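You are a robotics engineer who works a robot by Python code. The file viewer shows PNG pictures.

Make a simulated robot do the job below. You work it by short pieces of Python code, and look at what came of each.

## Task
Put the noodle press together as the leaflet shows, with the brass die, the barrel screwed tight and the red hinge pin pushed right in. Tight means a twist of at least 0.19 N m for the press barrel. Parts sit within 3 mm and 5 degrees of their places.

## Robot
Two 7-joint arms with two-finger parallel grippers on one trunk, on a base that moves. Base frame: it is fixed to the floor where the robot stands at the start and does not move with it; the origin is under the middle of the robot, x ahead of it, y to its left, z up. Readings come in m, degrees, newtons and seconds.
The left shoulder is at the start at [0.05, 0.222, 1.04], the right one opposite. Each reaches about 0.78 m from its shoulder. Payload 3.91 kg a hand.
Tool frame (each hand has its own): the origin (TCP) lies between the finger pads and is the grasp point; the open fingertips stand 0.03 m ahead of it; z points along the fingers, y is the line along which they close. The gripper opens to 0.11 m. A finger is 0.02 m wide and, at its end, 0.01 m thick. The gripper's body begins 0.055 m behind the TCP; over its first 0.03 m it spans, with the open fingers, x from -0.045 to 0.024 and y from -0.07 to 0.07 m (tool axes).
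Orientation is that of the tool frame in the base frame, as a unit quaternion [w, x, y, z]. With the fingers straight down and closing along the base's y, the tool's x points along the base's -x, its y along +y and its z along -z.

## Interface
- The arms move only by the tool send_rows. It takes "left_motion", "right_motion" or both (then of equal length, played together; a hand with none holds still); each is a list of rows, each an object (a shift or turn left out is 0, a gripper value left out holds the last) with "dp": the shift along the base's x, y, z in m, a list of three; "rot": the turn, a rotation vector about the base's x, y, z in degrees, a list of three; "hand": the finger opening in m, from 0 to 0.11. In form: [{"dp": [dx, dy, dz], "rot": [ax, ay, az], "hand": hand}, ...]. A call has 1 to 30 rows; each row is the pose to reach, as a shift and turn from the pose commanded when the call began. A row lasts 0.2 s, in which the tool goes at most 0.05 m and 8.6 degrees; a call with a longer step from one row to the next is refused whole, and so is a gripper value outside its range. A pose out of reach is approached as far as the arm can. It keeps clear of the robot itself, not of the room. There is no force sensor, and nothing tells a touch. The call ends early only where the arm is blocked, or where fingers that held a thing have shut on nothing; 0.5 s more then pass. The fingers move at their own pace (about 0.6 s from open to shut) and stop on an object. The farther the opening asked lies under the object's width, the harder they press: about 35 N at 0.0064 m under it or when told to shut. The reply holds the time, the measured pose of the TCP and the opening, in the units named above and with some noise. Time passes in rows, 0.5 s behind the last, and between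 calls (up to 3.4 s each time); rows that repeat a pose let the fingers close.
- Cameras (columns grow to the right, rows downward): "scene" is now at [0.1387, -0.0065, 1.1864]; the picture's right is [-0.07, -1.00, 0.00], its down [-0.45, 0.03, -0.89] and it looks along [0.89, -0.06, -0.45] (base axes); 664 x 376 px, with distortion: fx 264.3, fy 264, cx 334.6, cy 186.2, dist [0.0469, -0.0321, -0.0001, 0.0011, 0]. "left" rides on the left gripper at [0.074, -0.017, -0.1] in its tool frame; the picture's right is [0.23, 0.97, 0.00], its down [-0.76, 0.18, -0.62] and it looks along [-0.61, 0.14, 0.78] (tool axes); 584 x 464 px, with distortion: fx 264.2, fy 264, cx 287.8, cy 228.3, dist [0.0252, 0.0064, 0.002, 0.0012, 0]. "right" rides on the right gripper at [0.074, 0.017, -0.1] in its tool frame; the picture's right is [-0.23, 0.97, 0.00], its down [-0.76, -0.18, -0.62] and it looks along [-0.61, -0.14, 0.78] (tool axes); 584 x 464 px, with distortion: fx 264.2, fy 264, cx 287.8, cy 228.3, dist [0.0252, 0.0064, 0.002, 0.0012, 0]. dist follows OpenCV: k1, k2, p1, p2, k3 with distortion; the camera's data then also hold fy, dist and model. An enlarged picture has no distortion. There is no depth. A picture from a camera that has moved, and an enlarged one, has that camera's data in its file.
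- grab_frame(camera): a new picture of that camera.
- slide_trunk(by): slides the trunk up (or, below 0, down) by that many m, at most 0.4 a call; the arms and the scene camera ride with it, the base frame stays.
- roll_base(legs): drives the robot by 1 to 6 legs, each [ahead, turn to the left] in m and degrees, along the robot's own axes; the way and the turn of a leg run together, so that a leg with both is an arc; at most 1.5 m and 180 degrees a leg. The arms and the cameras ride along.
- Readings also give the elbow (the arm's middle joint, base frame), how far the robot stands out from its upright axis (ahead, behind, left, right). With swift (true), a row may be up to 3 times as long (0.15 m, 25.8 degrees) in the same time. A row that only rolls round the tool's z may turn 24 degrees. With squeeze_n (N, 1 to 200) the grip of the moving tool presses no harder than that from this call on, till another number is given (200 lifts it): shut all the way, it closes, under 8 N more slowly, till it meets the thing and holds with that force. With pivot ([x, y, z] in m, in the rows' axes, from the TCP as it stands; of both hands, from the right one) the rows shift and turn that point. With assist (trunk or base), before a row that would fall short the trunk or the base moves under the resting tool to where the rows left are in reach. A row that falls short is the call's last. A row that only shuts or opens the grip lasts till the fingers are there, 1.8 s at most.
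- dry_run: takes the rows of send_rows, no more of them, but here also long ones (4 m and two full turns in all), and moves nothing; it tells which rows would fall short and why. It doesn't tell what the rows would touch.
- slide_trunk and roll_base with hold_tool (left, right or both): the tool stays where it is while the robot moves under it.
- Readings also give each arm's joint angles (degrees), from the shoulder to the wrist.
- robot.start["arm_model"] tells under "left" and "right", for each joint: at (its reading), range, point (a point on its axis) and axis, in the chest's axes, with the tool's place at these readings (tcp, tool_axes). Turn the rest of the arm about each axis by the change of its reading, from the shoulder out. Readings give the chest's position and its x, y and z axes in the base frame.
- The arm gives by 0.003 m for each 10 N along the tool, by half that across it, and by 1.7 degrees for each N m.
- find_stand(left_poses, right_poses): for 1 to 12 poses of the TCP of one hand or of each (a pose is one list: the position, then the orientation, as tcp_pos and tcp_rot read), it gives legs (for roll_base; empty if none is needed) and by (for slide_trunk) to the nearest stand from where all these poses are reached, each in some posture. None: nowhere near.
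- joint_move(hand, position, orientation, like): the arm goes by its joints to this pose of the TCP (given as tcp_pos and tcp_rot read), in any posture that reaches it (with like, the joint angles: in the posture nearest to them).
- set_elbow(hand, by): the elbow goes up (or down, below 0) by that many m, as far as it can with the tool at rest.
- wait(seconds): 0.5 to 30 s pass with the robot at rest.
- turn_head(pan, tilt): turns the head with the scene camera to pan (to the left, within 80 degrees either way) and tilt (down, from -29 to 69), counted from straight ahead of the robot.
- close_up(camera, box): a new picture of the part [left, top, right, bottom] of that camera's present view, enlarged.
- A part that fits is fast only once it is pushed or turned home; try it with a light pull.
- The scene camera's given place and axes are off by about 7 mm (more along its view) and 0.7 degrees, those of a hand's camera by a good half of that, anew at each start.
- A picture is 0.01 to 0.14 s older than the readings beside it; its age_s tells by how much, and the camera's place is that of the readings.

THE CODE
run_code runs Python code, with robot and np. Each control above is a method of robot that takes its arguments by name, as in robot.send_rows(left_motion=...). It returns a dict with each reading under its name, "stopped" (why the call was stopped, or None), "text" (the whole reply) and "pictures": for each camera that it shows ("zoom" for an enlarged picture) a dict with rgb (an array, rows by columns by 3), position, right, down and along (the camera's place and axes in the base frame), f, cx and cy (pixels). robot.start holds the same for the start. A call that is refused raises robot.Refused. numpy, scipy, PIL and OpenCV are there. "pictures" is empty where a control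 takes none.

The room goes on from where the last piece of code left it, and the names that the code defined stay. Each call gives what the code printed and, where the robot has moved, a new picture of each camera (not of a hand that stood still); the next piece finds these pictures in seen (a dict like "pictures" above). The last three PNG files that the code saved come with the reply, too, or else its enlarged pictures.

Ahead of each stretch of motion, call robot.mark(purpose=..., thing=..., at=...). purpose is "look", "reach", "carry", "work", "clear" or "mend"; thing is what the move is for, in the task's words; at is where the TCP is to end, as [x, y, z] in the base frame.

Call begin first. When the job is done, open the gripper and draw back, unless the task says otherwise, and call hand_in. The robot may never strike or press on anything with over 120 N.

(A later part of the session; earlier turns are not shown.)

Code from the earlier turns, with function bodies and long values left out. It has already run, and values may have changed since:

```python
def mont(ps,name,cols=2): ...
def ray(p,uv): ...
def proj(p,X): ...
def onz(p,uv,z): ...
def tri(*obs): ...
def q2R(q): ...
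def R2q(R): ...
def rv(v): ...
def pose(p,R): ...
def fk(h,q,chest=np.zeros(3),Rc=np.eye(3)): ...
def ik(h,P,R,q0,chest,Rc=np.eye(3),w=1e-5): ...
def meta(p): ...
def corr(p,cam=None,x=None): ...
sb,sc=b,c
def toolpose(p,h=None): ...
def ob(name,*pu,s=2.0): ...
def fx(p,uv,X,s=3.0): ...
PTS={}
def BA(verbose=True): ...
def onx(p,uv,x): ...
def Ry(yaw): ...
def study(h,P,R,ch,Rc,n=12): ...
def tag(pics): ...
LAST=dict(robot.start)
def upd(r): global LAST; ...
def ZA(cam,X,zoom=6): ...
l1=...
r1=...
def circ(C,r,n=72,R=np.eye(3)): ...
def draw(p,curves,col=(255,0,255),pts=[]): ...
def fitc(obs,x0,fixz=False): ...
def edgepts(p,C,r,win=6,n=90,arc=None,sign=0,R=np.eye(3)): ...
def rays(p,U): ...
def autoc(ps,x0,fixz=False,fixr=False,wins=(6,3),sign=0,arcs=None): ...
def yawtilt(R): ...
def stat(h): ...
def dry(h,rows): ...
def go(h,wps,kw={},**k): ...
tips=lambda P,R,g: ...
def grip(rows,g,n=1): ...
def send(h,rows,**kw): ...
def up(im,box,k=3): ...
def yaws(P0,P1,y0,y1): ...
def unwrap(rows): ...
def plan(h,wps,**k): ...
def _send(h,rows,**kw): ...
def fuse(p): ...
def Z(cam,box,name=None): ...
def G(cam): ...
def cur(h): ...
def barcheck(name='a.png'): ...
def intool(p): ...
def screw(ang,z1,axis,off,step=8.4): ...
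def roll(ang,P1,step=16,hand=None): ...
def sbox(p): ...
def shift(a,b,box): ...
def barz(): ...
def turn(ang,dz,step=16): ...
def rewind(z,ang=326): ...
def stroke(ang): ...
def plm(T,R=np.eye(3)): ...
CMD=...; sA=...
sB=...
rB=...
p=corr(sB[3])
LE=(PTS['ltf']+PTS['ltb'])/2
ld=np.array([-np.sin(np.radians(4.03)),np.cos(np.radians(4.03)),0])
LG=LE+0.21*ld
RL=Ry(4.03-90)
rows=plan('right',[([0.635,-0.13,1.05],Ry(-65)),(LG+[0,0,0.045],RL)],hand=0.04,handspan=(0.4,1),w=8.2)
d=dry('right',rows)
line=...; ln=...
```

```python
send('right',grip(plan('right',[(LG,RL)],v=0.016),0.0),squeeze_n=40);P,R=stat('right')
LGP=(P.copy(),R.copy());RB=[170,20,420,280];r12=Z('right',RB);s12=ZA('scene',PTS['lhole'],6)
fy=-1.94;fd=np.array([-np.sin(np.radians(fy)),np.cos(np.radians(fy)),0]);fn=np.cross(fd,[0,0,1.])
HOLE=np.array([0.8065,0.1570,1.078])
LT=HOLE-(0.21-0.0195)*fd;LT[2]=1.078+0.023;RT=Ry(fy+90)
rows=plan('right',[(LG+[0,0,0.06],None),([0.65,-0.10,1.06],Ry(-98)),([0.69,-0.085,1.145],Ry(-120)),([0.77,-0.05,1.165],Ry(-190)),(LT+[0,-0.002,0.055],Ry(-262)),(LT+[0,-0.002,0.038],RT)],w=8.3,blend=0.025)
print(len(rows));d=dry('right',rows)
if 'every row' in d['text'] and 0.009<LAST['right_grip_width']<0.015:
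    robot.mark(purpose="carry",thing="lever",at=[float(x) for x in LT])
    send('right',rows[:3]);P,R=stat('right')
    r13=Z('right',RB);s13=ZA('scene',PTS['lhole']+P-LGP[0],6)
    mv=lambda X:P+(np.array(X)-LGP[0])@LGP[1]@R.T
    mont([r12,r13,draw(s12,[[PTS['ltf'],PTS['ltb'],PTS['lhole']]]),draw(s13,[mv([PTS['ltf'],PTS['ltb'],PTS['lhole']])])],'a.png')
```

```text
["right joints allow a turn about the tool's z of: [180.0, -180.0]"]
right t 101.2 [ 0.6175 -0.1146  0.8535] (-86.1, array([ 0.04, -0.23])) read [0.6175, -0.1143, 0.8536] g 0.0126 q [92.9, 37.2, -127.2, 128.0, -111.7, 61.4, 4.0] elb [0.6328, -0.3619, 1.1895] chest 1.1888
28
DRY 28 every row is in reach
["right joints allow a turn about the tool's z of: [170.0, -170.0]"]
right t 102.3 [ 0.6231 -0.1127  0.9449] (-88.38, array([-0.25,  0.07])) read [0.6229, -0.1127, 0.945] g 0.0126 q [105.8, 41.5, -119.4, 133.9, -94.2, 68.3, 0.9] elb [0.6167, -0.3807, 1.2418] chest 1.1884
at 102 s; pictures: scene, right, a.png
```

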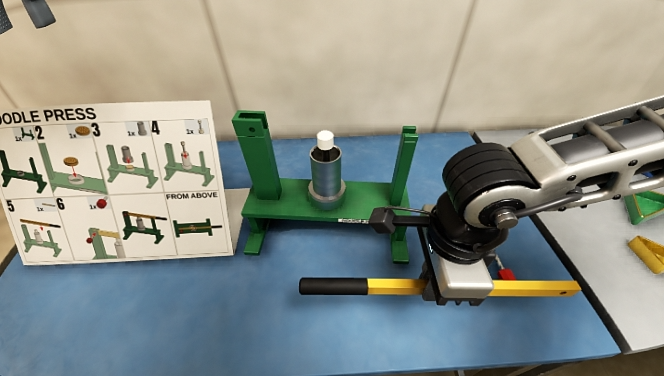

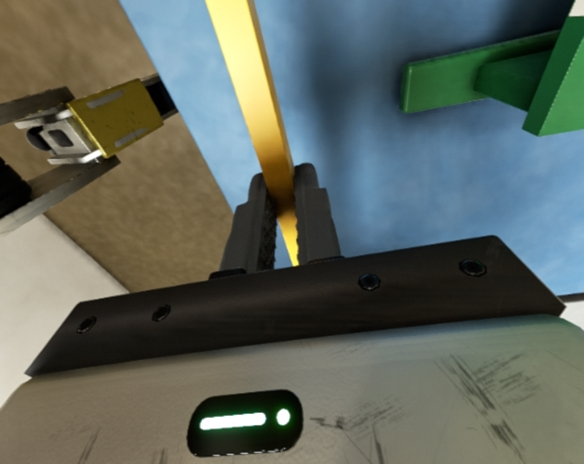

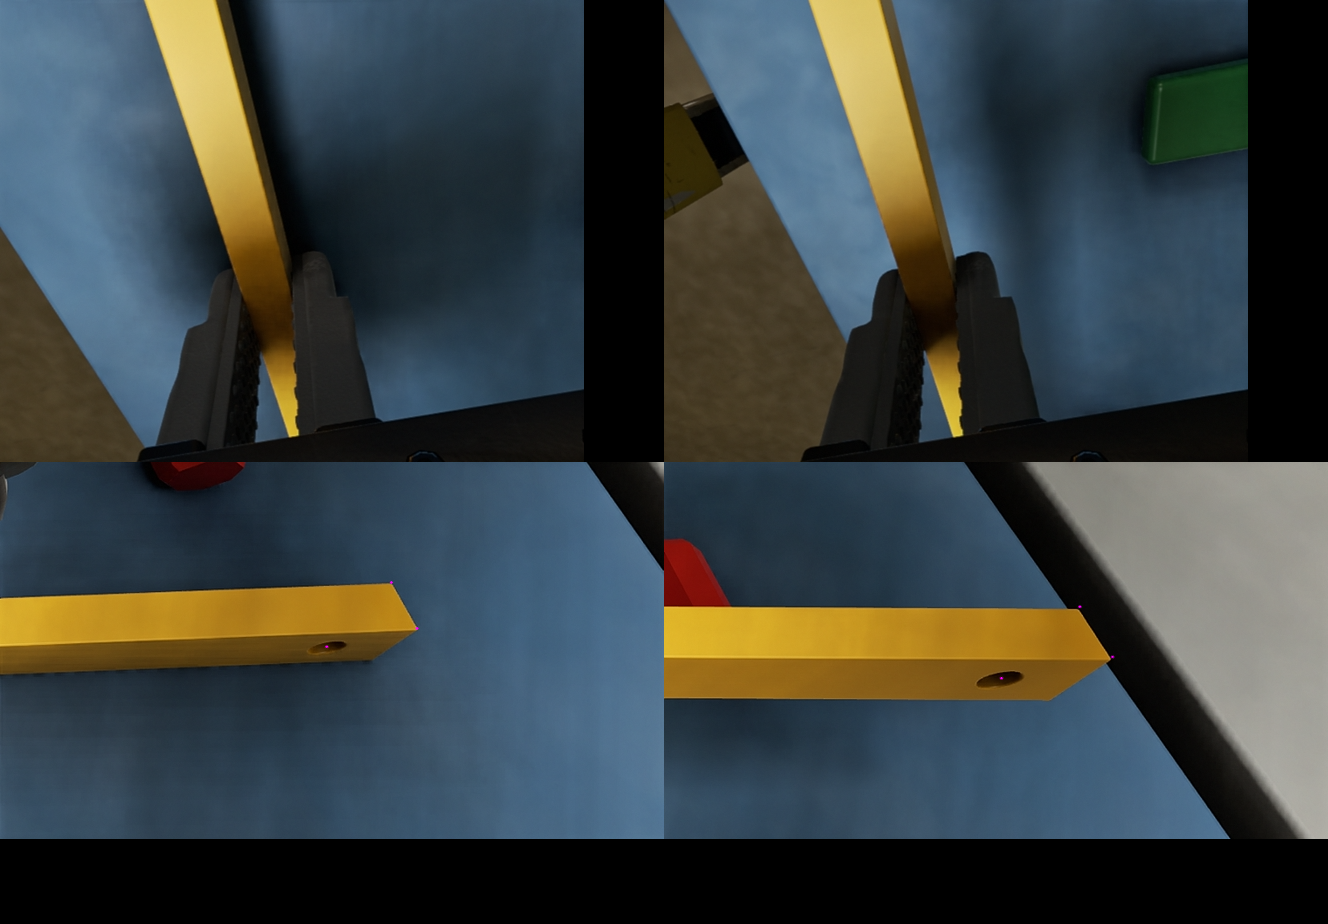

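```python
rows=plan('right',[([0.65,-0.10,1.06],Ry(-100)),([0.69,-0.085,1.145],Ry(-122)),([0.77,-0.05,1.165],Ry(-190)),(LT+[0,-0.002,0.055],Ry(-262)),(LT+[0,-0.001,0.035],RT)],w=8.3,blend=0.025)
send('right',rows);P,R=stat('right');print(CMD['right'][0])
def levview():
    P,R=cur('right')
    mv=lambda X:P+(np.array(X)-LGP[0])@LGP[1]@R.T
    E=[mv(line(LE+s*0.0064*ln,LE+s*0.0064*ln+0.3*ld,31)) for s in (-1,1)]
    print('pred hole',mv(LE+0.0195*ld-[0,0,.012]))
    K=[[PTS[k] for k in ('pFL','pFR','pBL','pBR','iFL','iBL','phole','qFL','qFR','qBL','qBR')]]
    v=[ZA('scene',[.805,.16,1.095],6),ZA('scene',[.798,-.085,1.085],6),ZA('left',[.805,.16,1.095],6),ZA('right',[.798,-.085,1.08],3)]
    mont([draw(p,E+K) for p in v],'a.png');return v
v1=levview()
```

```text
["right joints allow a turn about the tool's z of: [40.0, -330.0]"]
right t 107.9 [ 0.7997 -0.0351  1.1365] (88.23, array([-0.01,  0.02])) read [0.7999, -0.0352, 1.1368] g 0.0126 q [133.0, 11.9, -129.0, 80.3, -42.5, 76.5, 141.4] elb [0.6042, -0.2416, 1.3798] chest 1.1886
[ 0.8001 -0.0344  1.136 ]
pred hole [0.8044 0.1541 1.1128]
at 108 s; pictures: scene, right, a.png
```

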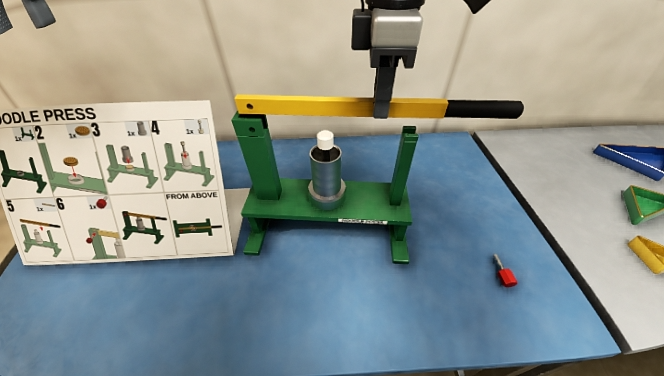

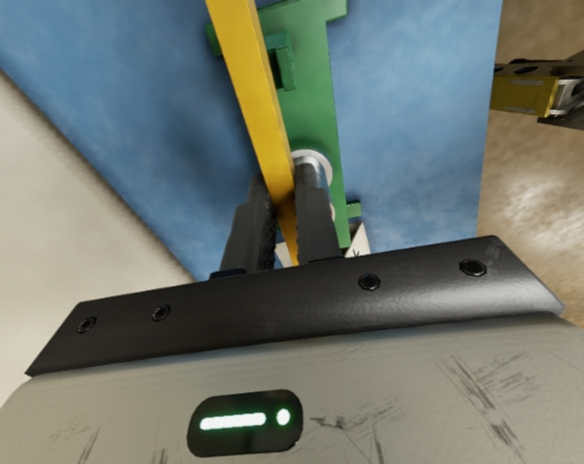

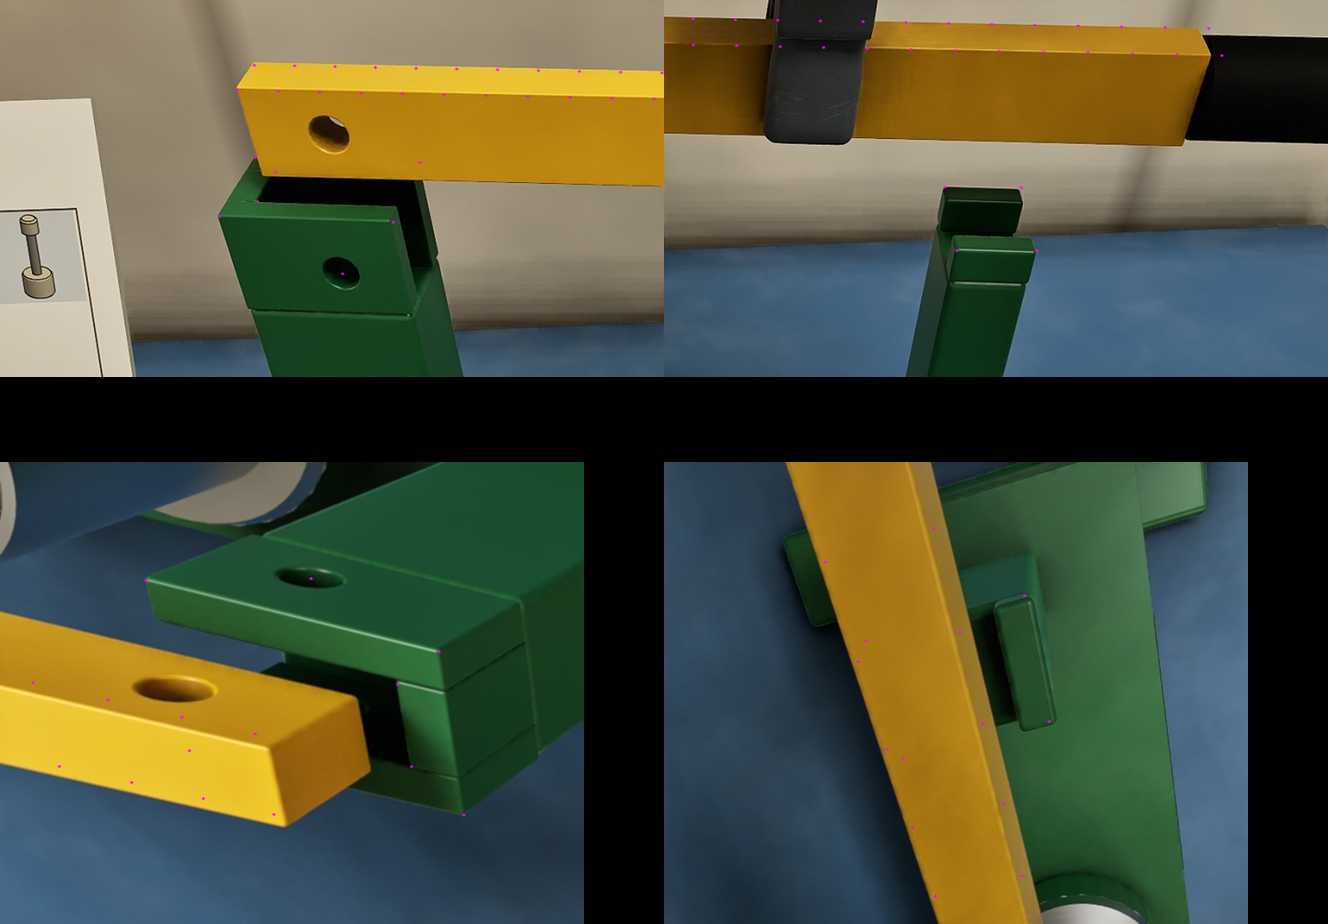

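```python
s_,l_=corr(v1[0]),corr(v1[2])
for n,a_,b_ in [('tf',(236,88),(271,285)),('tb',(253,62),(285,365)),('lhole',(329,133),(175,228)),('bf',(262,176),(357,235)),('phole',(341,272),(311,116)),('iFL',(256,201),(396,220)),('pFL',(218,216),(440,190))]:
    X,e=tri((s_,a_),(l_,b_));print(n,X,e,'n,d,z rel hole',np.round([(X-HOLE)@fn*1e3,(X-HOLE)@fd*1e3,(X-HOLE)[2]*1e3],1))
r_=corr(v1[3]);s2_=corr(v1[1])
for n,u,z in [('lev front',(292,171),1.1255),('lev back',(191,200),1.1255),('qFR',(365,133),1.076),('qFL',(391,262),1.076),('qiFR',(333,141),1.076),('qiFL',(360,267),1.076)]:
    X=onz(r_,u,z);print(n,np.round([(X-HOLE)@fn*1e3,(X-HOLE)@fd*1e3],1))
```

```text
tf [0.8008 0.175  1.1239] [0.0002, 0.0002] n,d,z rel hole [-6.3 17.8 45.9]
tb [0.8134 0.1744 1.1243] [0.0, 0.0] n,d,z rel hole [ 6.3 17.6 46.3]
lhole [0.8003 0.155  1.1127] [0.0001, 0.0001] n,d,z rel hole [-6.1 -2.2 34.7]
bf [0.8008 0.1749 1.1006] [0.0, 0.0] n,d,z rel hole [-6.3 17.7 22.6]
phole [0.7918 0.1578 1.0786] [0.0001, 0.0001] n,d,z rel hole [-14.8   0.3   0.6]
iFL [0.7997 0.1778 1.0942] [0.0, 0.0] n,d,z rel hole [-7.5 20.5 16.2]
pFL [0.7931 0.1856 1.0938] [0.0, 0.0] n,d,z rel hole [-14.4  28.1  15.8]
lev front [  -6.6 -253.4]
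lev back [   6.1 -253.4]
qFR [ -14.8 -251.4]
qFL [ -14.9 -231.4]
qiFR [  -9.3 -251.6]
qiFL [  -9.2 -231.9]
at 108 s; pictures: none, as the robot has not moved
```

```python
c0=CMD['right'][0]
send('right',plan('right',[(c0+0.0006*fd-[0,0,.012],None),(c0+0.0016*fd-[0,0,.033],None)],v=0.007,blend=0.002));P,R=stat('right');print(CMD['right'][0])
v2=levview()
mont([up(v2[0],[200,150,460,330],3),up(v2[2],[130,60,520,380],2)],'b.png')
```

```text
["right joints allow a turn about the tool's z of: [40.0, -330.0]"]
right t 109.6 [ 0.8004 -0.0348  1.1024] (88.23, array([0.01, 0.03])) read [0.8005, -0.0343, 1.1023] g 0.0126 q [130.5, 11.8, -130.4, 83.0, -44.4, 71.8, 142.9] elb [0.6148, -0.2402, 1.3723] chest 1.1886
[ 0.8001 -0.0328  1.103 ]
pred hole [0.8051 0.1544 1.0787]
at 110 s; pictures: scene, right, a.png, b.png
```

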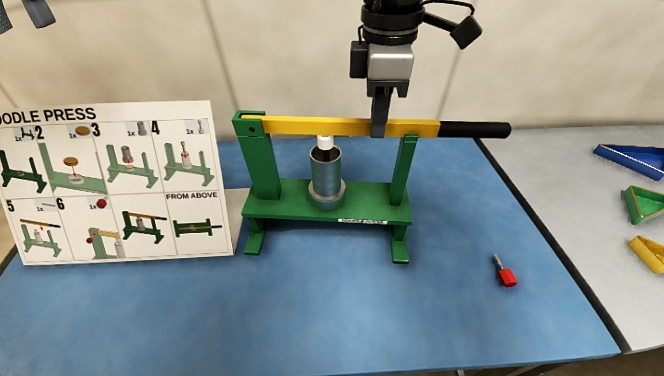

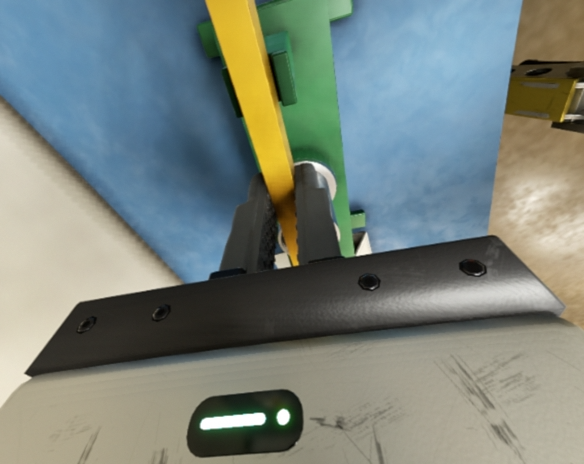

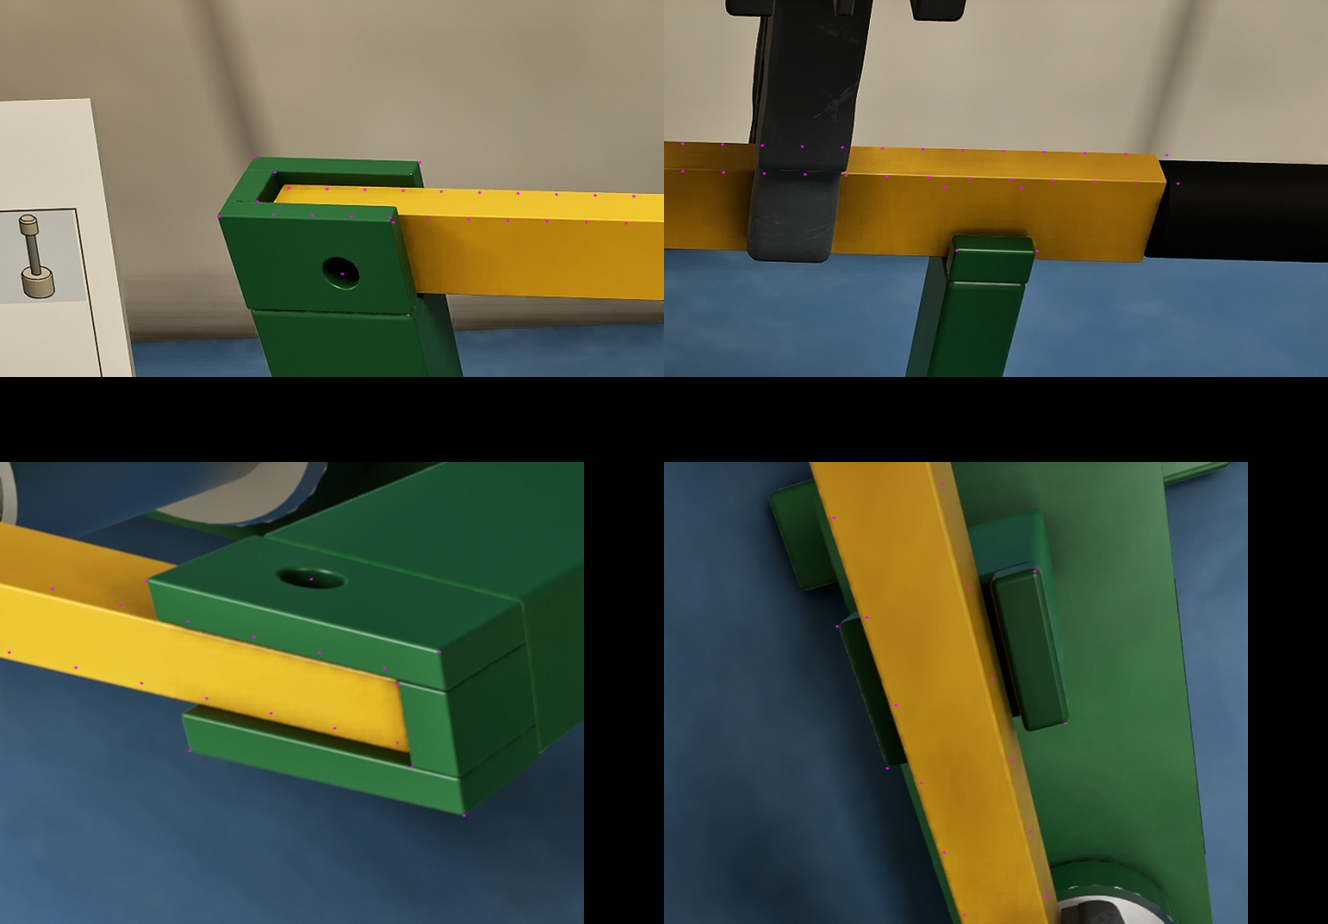

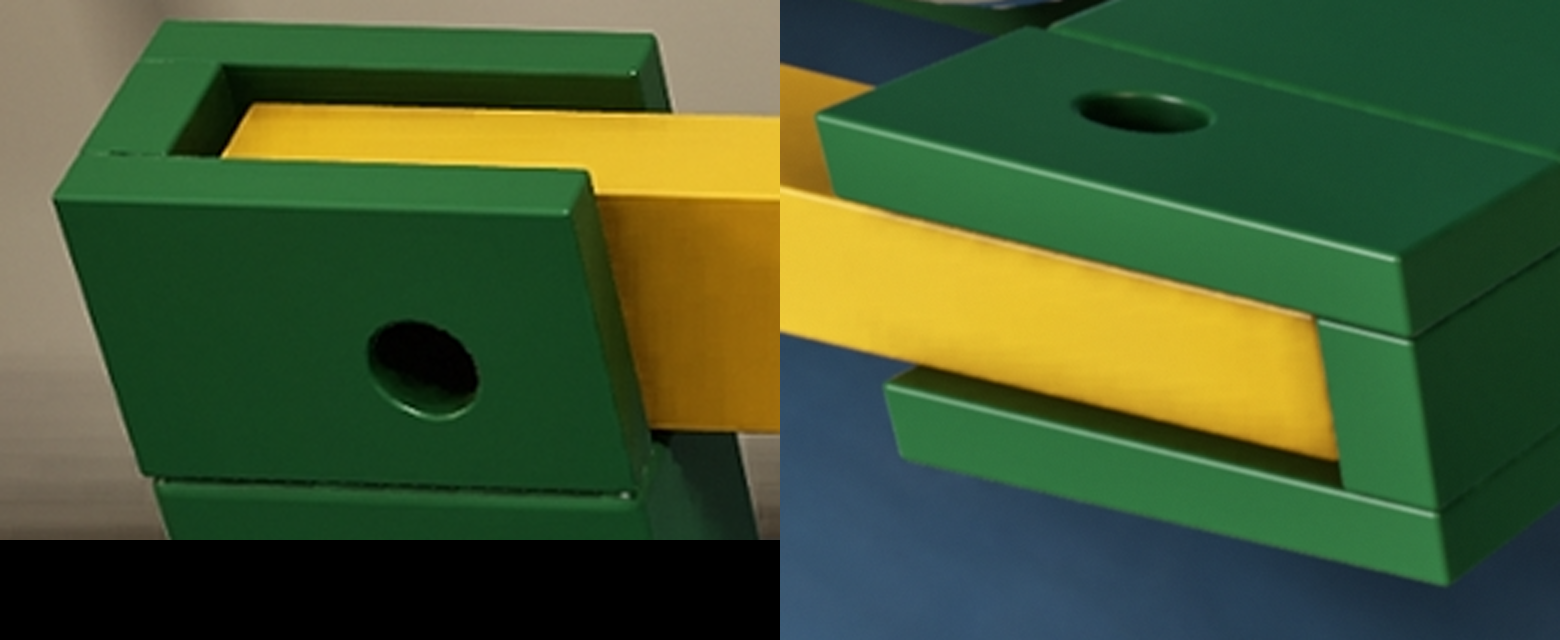

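```python
def onpl(p,uv,X0,n):
    o,d=ray(corr(p),uv);return o+d*((np.array(X0)-o)@n)/(d@n)
rel=lambda X:np.round([(X-HOLE)@fn*1e3,(X-HOLE)@fd*1e3,(X-HOLE)[2]*1e3],2)
for nn in (0.0058,0.0063,0.0068):
    X=onpl(v2[0],(283.7,183.7),HOLE+nn*fn,fn);print('corner',rel(X),'left edge',rel(onz(corr(v2[2]),(130+558/2,60+462/2),X[2])))
print('before',rel(onpl(v1[0],(253,62),HOLE+.0063*fn,fn)),rel(onpl(v1[0],(329,133),HOLE-.0063*fn,fn)))
print('post hole',rel(onpl(v2[0],(200+423/3-.3,150+369/3-.3),HOLE-.0146*fn,fn)),'iBL',rel(onpl(v2[0],(200+222/3-.3,150+65/3-.3),HOLE+.0073*fn,fn)))
mont([up(v1[0],[200,40,460,220],3),up(v2[0],[200,150,460,330],3)],'a.png')
```

```text
corner [ 5.8  18.37 13.26] left edge [ 6.11 18.96 13.26]
corner [ 6.3  18.6  12.96] left edge [ 6.27 18.78 12.96]
corner [ 6.8  18.84 12.66] left edge [ 6.43 18.61 12.66]
before [ 6.3  17.6  46.35] [-6.3  -2.36 34.89]
post hole [-14.6    0.38   0.39] iBL [ 7.3  20.8  15.87]
at 110 s; pictures: a.png
```

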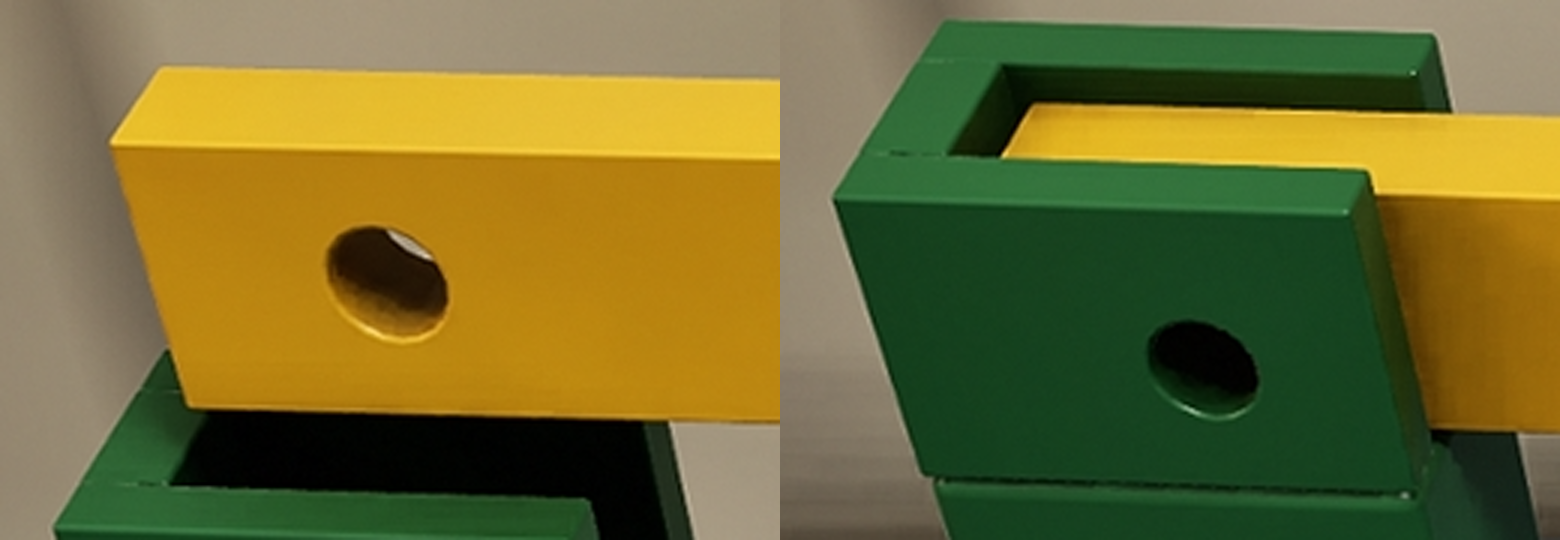

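```python
dd=0.0019*fd
send('right',[{'dp':[float(dd[0]),float(dd[1]),0.0]},{'dp':[float(dd[0]),float(dd[1]),-0.0006]},{'dp':[float(dd[0]),float(dd[1]),-0.0013]}]);P,R=stat('right');print(CMD['right'][0])
v3=levview()
mont([up(v2[0],[200,150,460,330],3),up(v3[0],[200,150,460,330],3)],'b.png')
```

```text
["right joints allow a turn about the tool's z of: [40.0, -330.0]"]
right t 110.6 [ 0.7995 -0.0321  1.1028] (88.36, array([0.06, 0.19])) read [0.7995, -0.032, 1.1029] g 0.0126 q [130.4, 11.6, -130.2, 83.1, -44.4, 71.5, 143.1] elb [0.6123, -0.241, 1.3702] chest 1.1886
[ 0.8002 -0.0309  1.1017]
pred hole [0.8038 0.1572 1.0797]
at 111 s; pictures: scene, a.png, b.png
```

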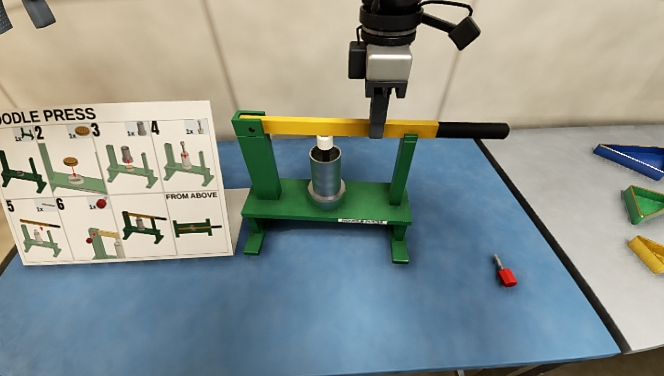

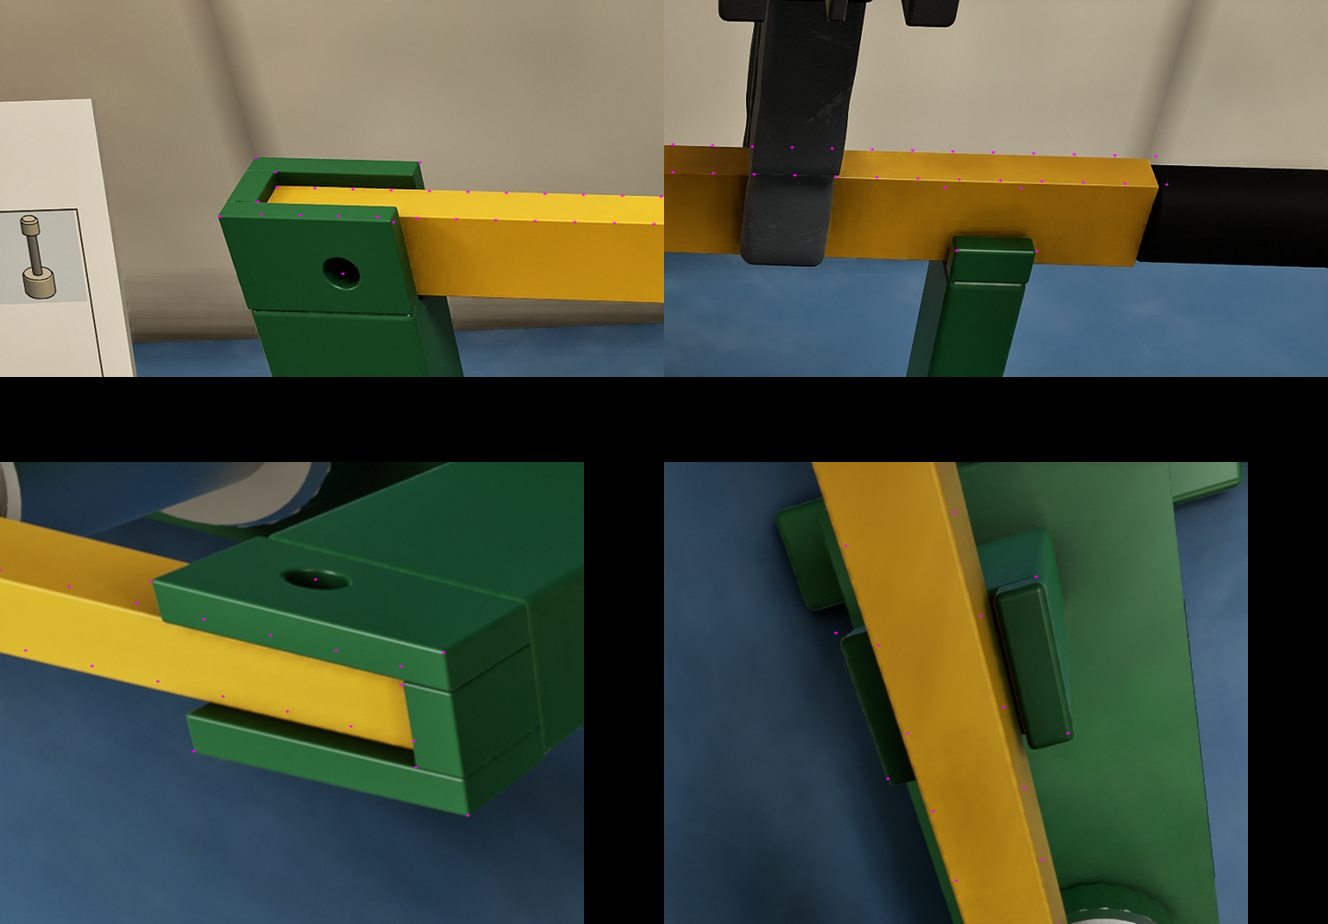

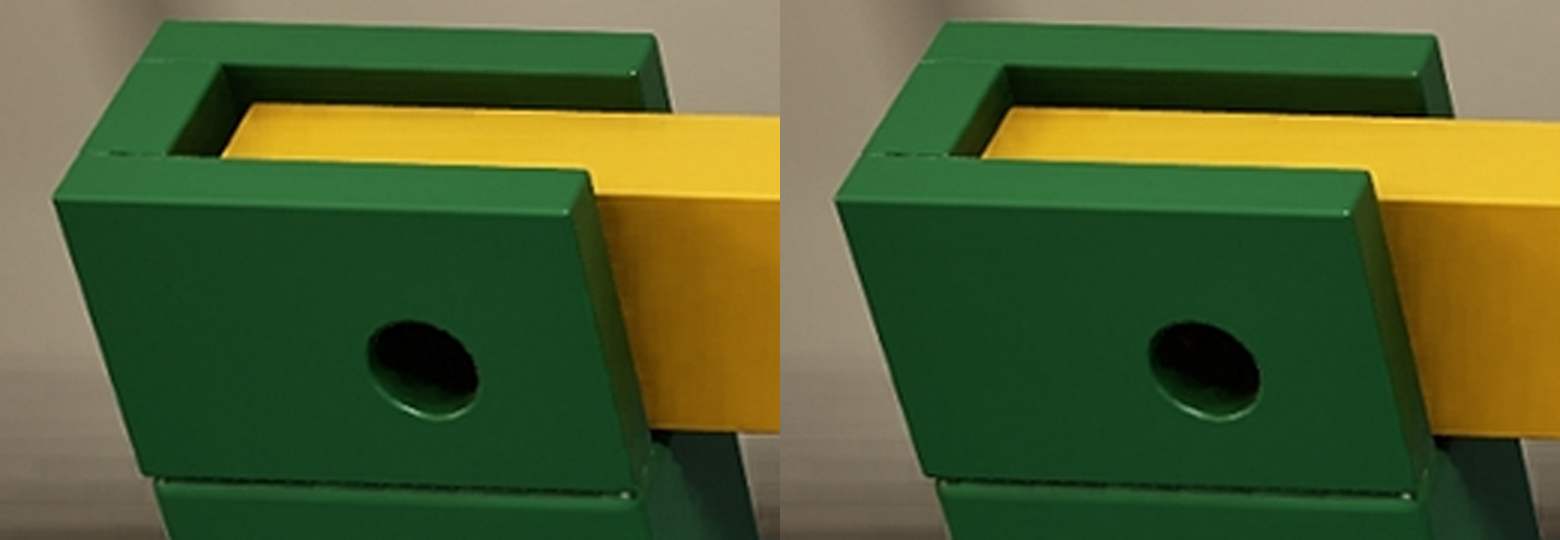

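```python
print('corner',rel(onpl(v3[0],(277.8,185),HOLE+.006*fn,fn)))
zc=0.8305
pr=[onz(corr(sB[5]),(372,254),zc),onz(corr(rB[2]),(332,240),zc),onz(corr(sb[3]),(300,164),zc)];pf=onz(corr(rB[2]),(356,320),zc);pt=onz(corr(rB[2]),(391,415),zc)
print(pr,pf,pt)
pd_=(pt-pr[1]);pd_/=np.linalg.norm(pd_);pyaw=np.degrees(np.arctan2(pd_[1],pd_[0]));print(pyaw)
PG=(pr[1]+pf)/2-0.001*pd_;PG[2]=0.8525
rows=plan('right',[(CMD['right'][0]+[0,0,0.045],None),([0.71,-0.19,1.135],Ry(135)),([PG[0],PG[1],1.02],Ry(175+pyaw)),(PG+[0,0,0.045],Ry(180+pyaw))],w=8.3,blend=0.02)
rows=[{'dp':[0,0,0],'rot':[0,0,0],'hand':0.046}]+rows
d=dry('right',rows)
if 'every row' in d['text']:
    robot.mark(purpose="clear",thing="lever",at=[float(x) for x in CMD['right'][0]+[0,0,.045]])
    send('right',[{'hand':0.046}]+plan('right',[(CMD['right'][0]+[0,0,0.04],None)],v=0.02))
    robot.mark(purpose="reach",thing="red hinge pin",at=[float(x) for x in PG])
    send('right',plan('right',[([0.71,-0.19,1.135],Ry(135)),([PG[0],PG[1],1.02],Ry(175+pyaw)),(PG+[0,0,0.045],Ry(180+pyaw))],w=8.3,blend=0.03))
    P,R=stat('right');print(CMD['right'][0])
    r14=ZA('right',pf,3.2);v4=ZA('scene',[.805,.16,1.095],6);l14=ZA('left',[.805,.16,1.095],6)
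    mont([draw(r14,[[pr[1],pf,pt]]),ZA('scene',pf,6),v4,l14],'a.png')
```

```text
corner [ 6.   20.29 12.7 ]
[array([ 0.6758, -0.2922,  0.8305]), array([ 0.6759, -0.2885,  0.8305]), array([ 0.6748, -0.291 ,  0.8305])] [ 0.7027 -0.2877  0.8305] [ 0.7371 -0.2843  0.8305]
3.945778268111599
DRY 18 every row is in reach
["right joints allow a turn about the tool's z of: [40.0, -330.0]"]
["right joints allow a turn about the tool's z of: [120.0, -210.0]"]
right t 116.0 [ 0.6887 -0.2882  0.8963] (-176.15, array([0.01, 0.03])) read [0.6888, -0.288, 0.8962] g 0.0455 q [101.6, 71.5, -124.5, 118.4, -98.3, 67.7, 45.9] elb [0.5011, -0.4768, 1.1995] chest 1.1885
[ 0.6883 -0.2882  0.8975]
at 116 s; pictures: scene, right, a.png
```

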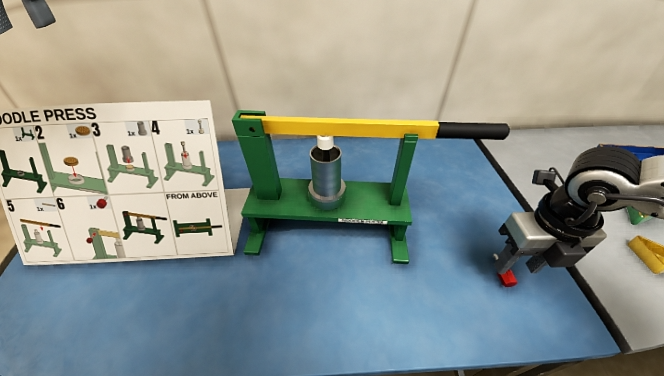

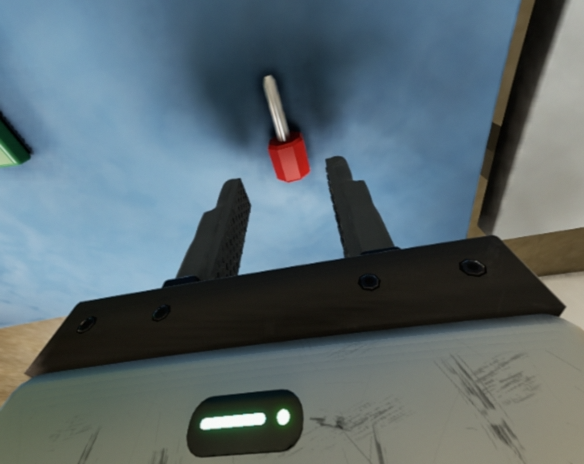

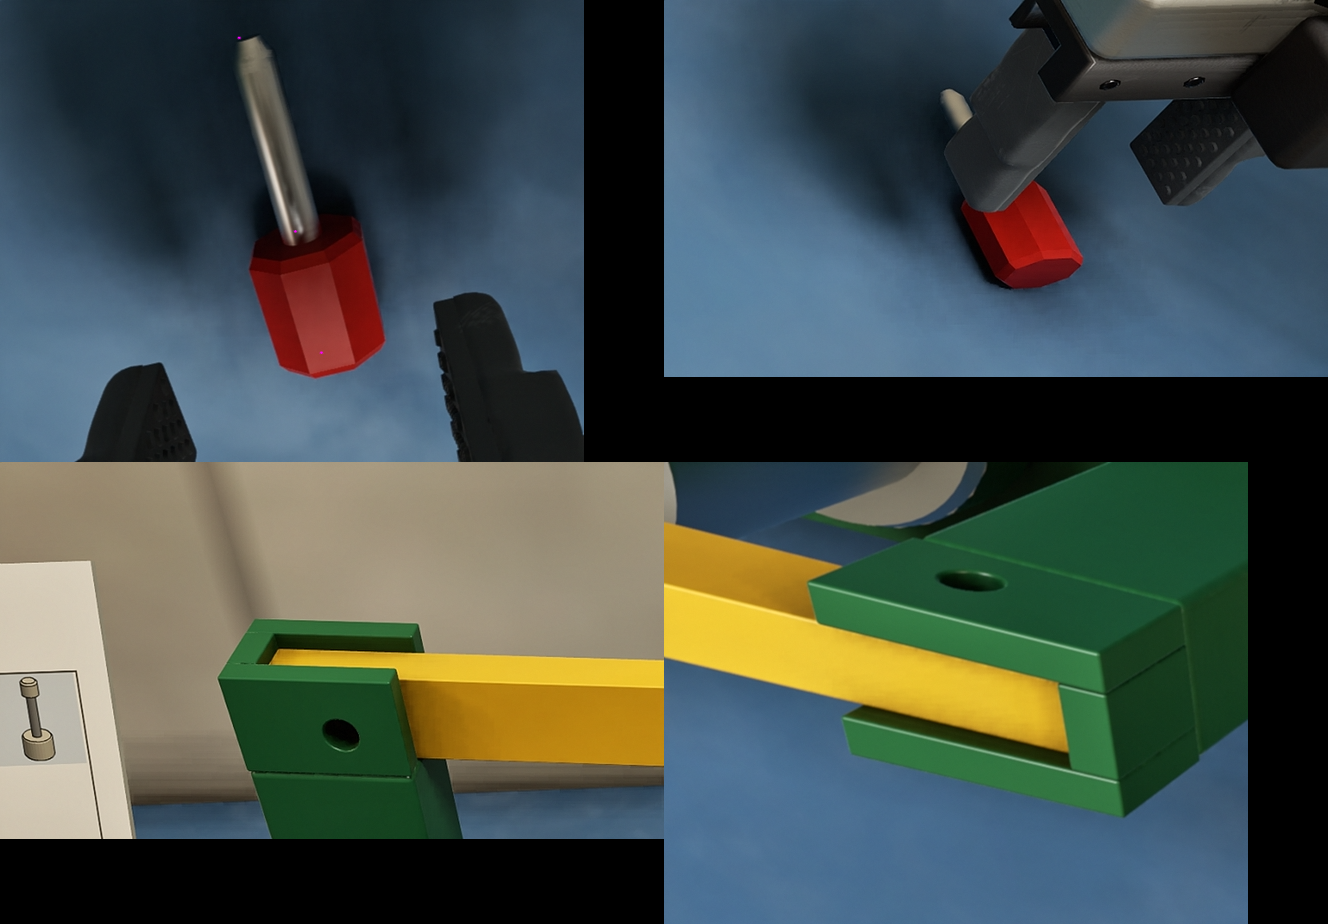

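```python
q=corr(r14)
print('corner',rel(onpl(v4,(278,187),HOLE+.006*fn,fn)),rel(onpl(v4,(340.5,272.7),HOLE-.0146*fn,fn)))
print(tri((q,(250,40)),(corr(sB[5]),(273,77))),tri((q,(282,274)),(corr(sB[5]),(299,170))))
tip=onz(q,(250,40),zc);bas=onz(q,(300,237),zc);cs=np.array([onz(q,u,zc+.012) for u in [(282,274),(324,264),(314,372),(353,362)]]);print(tip,bas,cs)
v=tip-bas;pyaw=np.degrees(np.arctan2(v[1],v[0]));v2_=cs[:2].mean(0)-cs[2:].mean(0);print(pyaw,np.degrees(np.arctan2(v2_[1],v2_[0])),np.linalg.norm(v))
pd_=v/np.linalg.norm(v);PG=bas-0.0145*pd_;PG[2]=0.8525;print(PG)
if np.linalg.norm(PG[:2]-CMD['right'][0][:2])<0.005 and 0<pyaw<8:
    send('right',grip(plan('right',[(PG,Ry(180+pyaw))],v=0.016),0.0),squeeze_n=45);P,R=stat('right');print(CMD['right'][0])
    PB=[190,50,360,230];r15=Z('right',PB);s15=ZA('scene',pf,6);PGP=(P.copy(),R.copy())
    mont([r15,s15],'a.png')
```

```text
corner [ 6.   20.24 12.17] [-14.6    0.41   0.37]
(array([ 0.7365, -0.2858,  0.8296]), [0.0003, 0.0003]) (array([ 0.6987, -0.2813,  0.8348]), [0.0037, 0.0037])
[ 0.7364 -0.2861  0.8305] [ 0.7013 -0.2885  0.8305] [[ 0.6993 -0.2849  0.8425]
 [ 0.6999 -0.293   0.8425]
 [ 0.6779 -0.2873  0.8425]
 [ 0.6788 -0.2955  0.8425]]
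3.920158997644987 6.686813541199527 0.03517241249081976
[ 0.6869 -0.2895  0.8525]
["right joints allow a turn about the tool's z of: [120.0, -220.0]"]
right t 117.4 [ 0.6852 -0.2905  0.852 ] (-176.23, array([-0.01, -0.01])) read [0.685, -0.2901, 0.8521] g 0.022 q [92.5, 69.5, -123.2, 114.9, -103.3, 61.9, 47.1] elb [0.5133, -0.4753, 1.1813] chest 1.1883
[ 0.6869 -0.2895  0.8525]
at 117 s; pictures: scene, right, a.png
```

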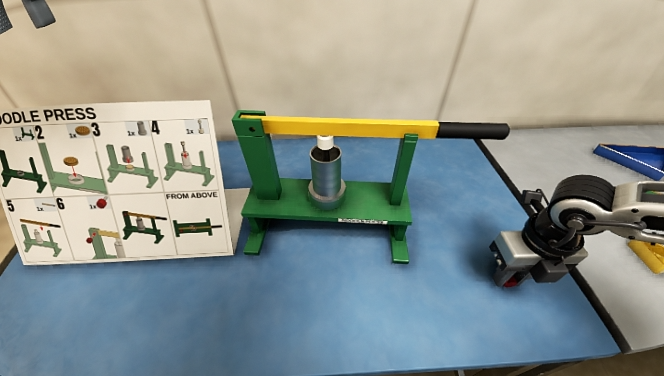

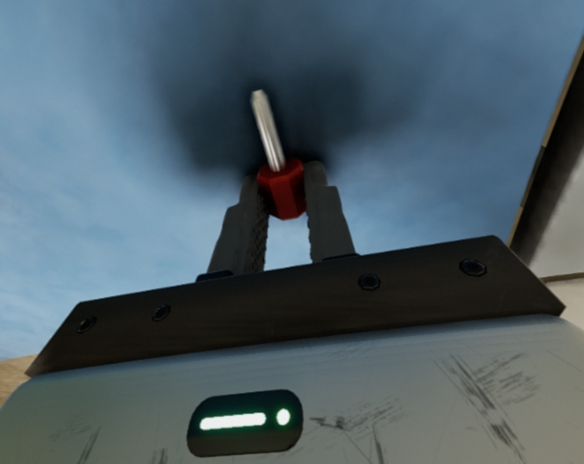

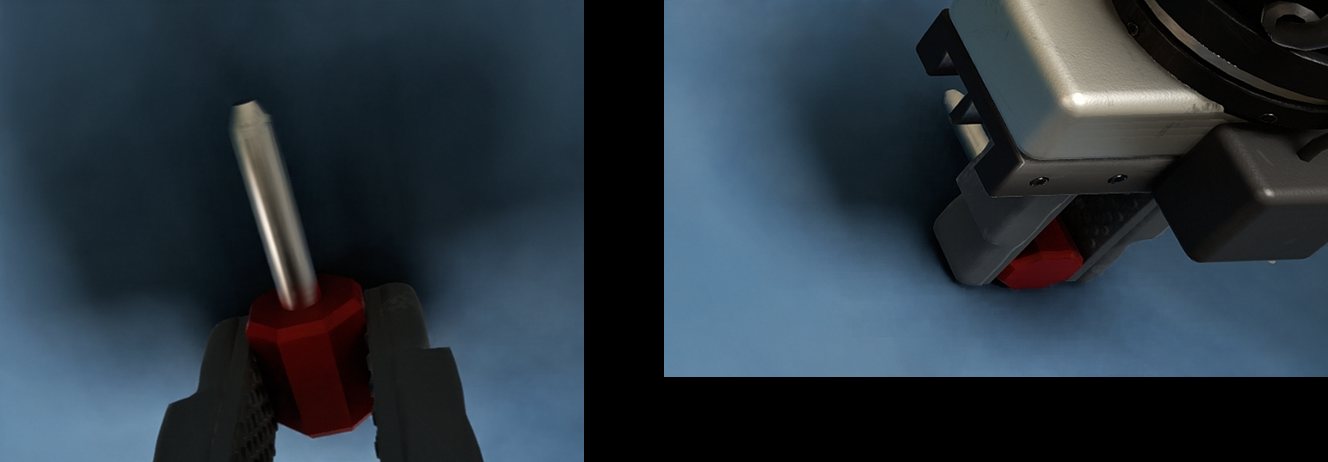

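```python
q=corr(r15);P,R=PGP
ptip=R.T@(onz(q,(247,106),0.8296)-P);pbas=R.T@(onz(q,(300,299),0.8296)-P);print(ptip,pbas)
HF=HOLE-0.0146*fn+0.0003*fd+[0,0,0.0003];RI=Ry(180+fy)
pre=HF-0.008*fn-RI@ptip;print(pre)
rows=plan('right',[([0.675,-0.285,0.95],None),([0.66,-0.16,1.08],Ry(181)),([0.685,0.13,1.102],RI),(pre-0.025*fn,RI),(pre,RI)],blend=0.022,v=0.04)
d=dry('right',rows)
if 'every row' in d['text']:
    robot.mark(purpose="carry",thing="red hinge pin",at=[float(x) for x in pre])
    send('right',rows);P,R=stat('right');print(CMD['right'][0])
def pinview():
    P,R=cur('right');T=P+R@ptip;B=P+R@pbas;Hd=P+R@(pbas-[.0255,0,0]);print('tip',rel(T),'base',rel(B))
    K=[[PTS[k] for k in ('pFL','pFR','pBL','pBR')],[T,B,Hd],[HF,HF+[0,0,.0157]]]
    v=[Z('right',PB),Z('right',[130,0,390,200]),Z('scene',[180,95,290,158]),Z('left',[0,40,160,170])]
    mont([draw(p,K) for p in v],'a.png');return v
w1=pinview()
```

```text
[ 0.0494 -0.0002  0.0223] [ 0.0145 -0.0005  0.0224]
[0.7346 0.1596 1.1006]
DRY 18 every row is in reach
["right joints allow a turn about the tool's z of: [100.0, -250.0]"]
right t 121.5 [0.7349 0.1601 1.1002] (178.14, array([-0.01,  0.24])) read [0.7353, 0.1606, 1.1003] g 0.022 q [110.8, -11.4, -97.7, 64.0, -66.5, 88.5, 78.0] elb [0.6471, -0.1109, 1.2874] chest 1.1889
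[0.7346 0.1596 1.1006]
tip [-22.27   1.    -0.2 ] base [-57.18   1.26  -0.2 ]
at 121 s; pictures: scene, right, a.png
```

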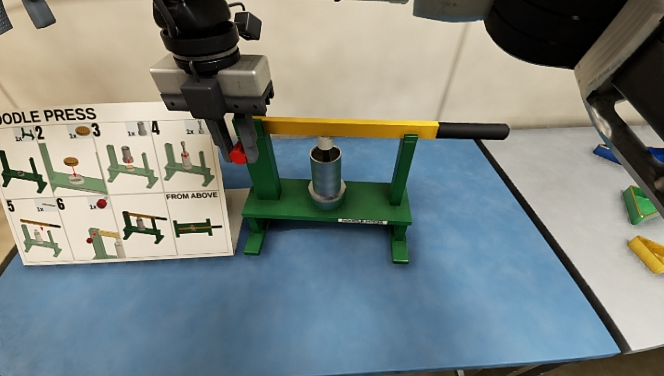

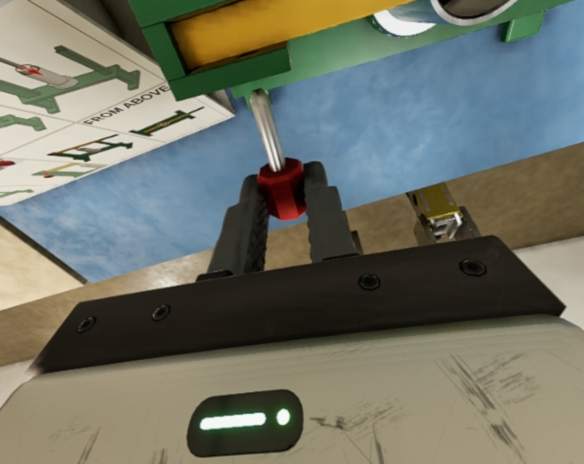

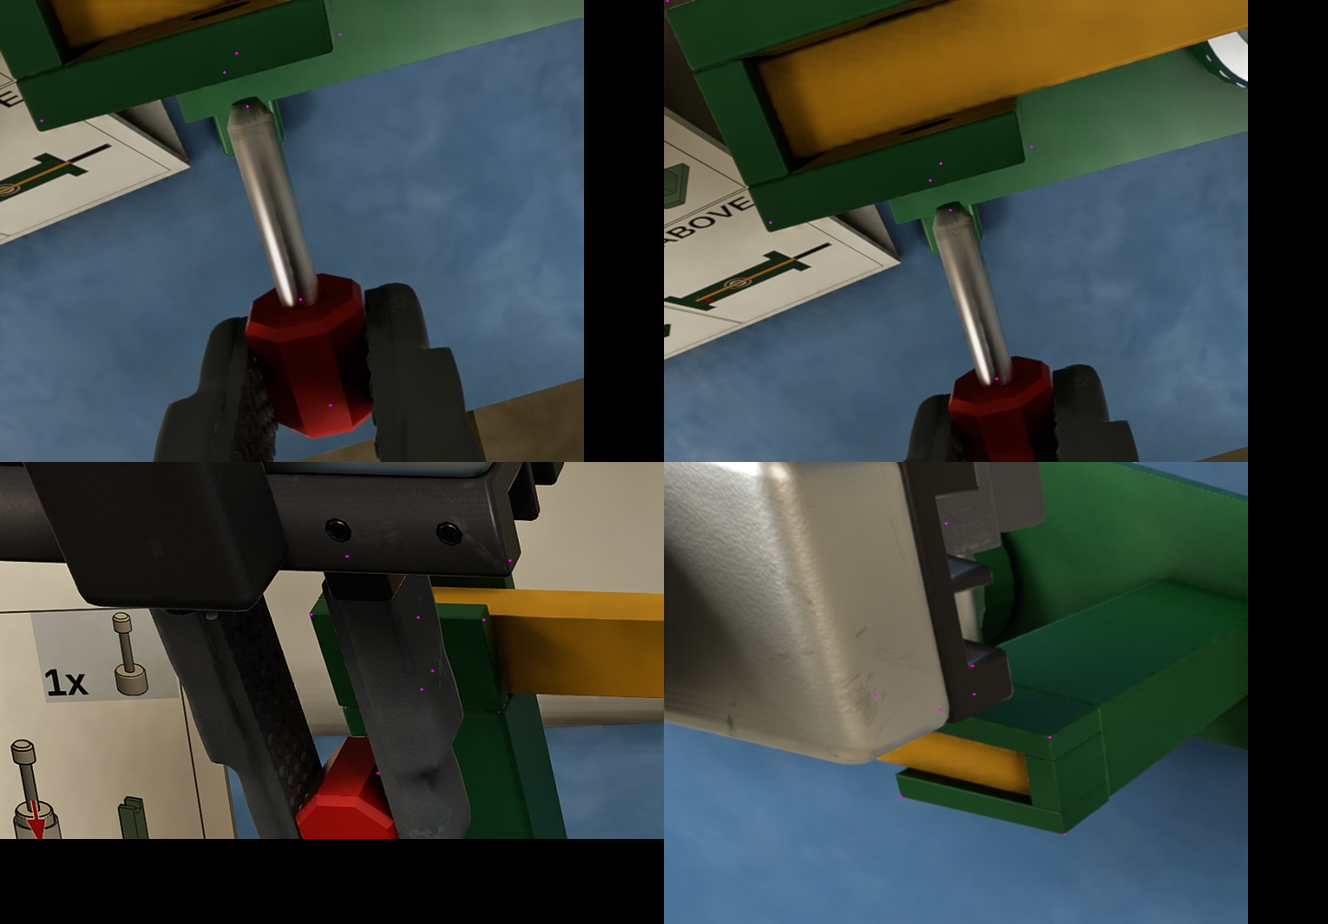

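```python
q=corr(w1[0])
print('FL',rel(onz(q,(38,132),1.0937)),rel(PTS['pFL']),'FR',rel(onz(q,(334,51),1.0937)),rel(PTS['pFR']))
print('iFL',rel(onz(corr(w1[1]),(128,172),1.0939)),rel(PTS['iFL']),'inner hole',rel(onz(corr(w1[1]),(262,126),1.0783)))
P,R=cur('right')
sh_=ZA('scene',P+R@(pbas-[.01,0,.01]),6)
def octa(x,r):
    t=np.radians(22.5+45*np.arange(8));r=r/np.cos(np.radians(22.5))
    return P+np.c_[np.full(8,x),r*np.cos(t),pbas[2]+r*np.sin(t)]@R.T
K=[octa(pbas[0]-.002,.011),octa(pbas[0]-.0235,.011),octa(pbas[0]-.0255,.0095),[PTS[k] for k in ('pFL','pFR')]]
mont([up(draw(sh_,K),[230,20,560,300],3),up(draw(w1[0],K),[200,240,430,460],3)],'a.png')
```

```text
FL [-15.72  29.11  15.7 ] [-14.41  27.89  15.71] FR [-15.71 -14.96  15.7 ] [-13.98 -16.15  15.46]
iFL [-8.6  20.95 15.9 ] [-7.09 20.52 15.88] inner hole [-8.75  0.98  0.3 ]
at 121 s; pictures: a.png
```

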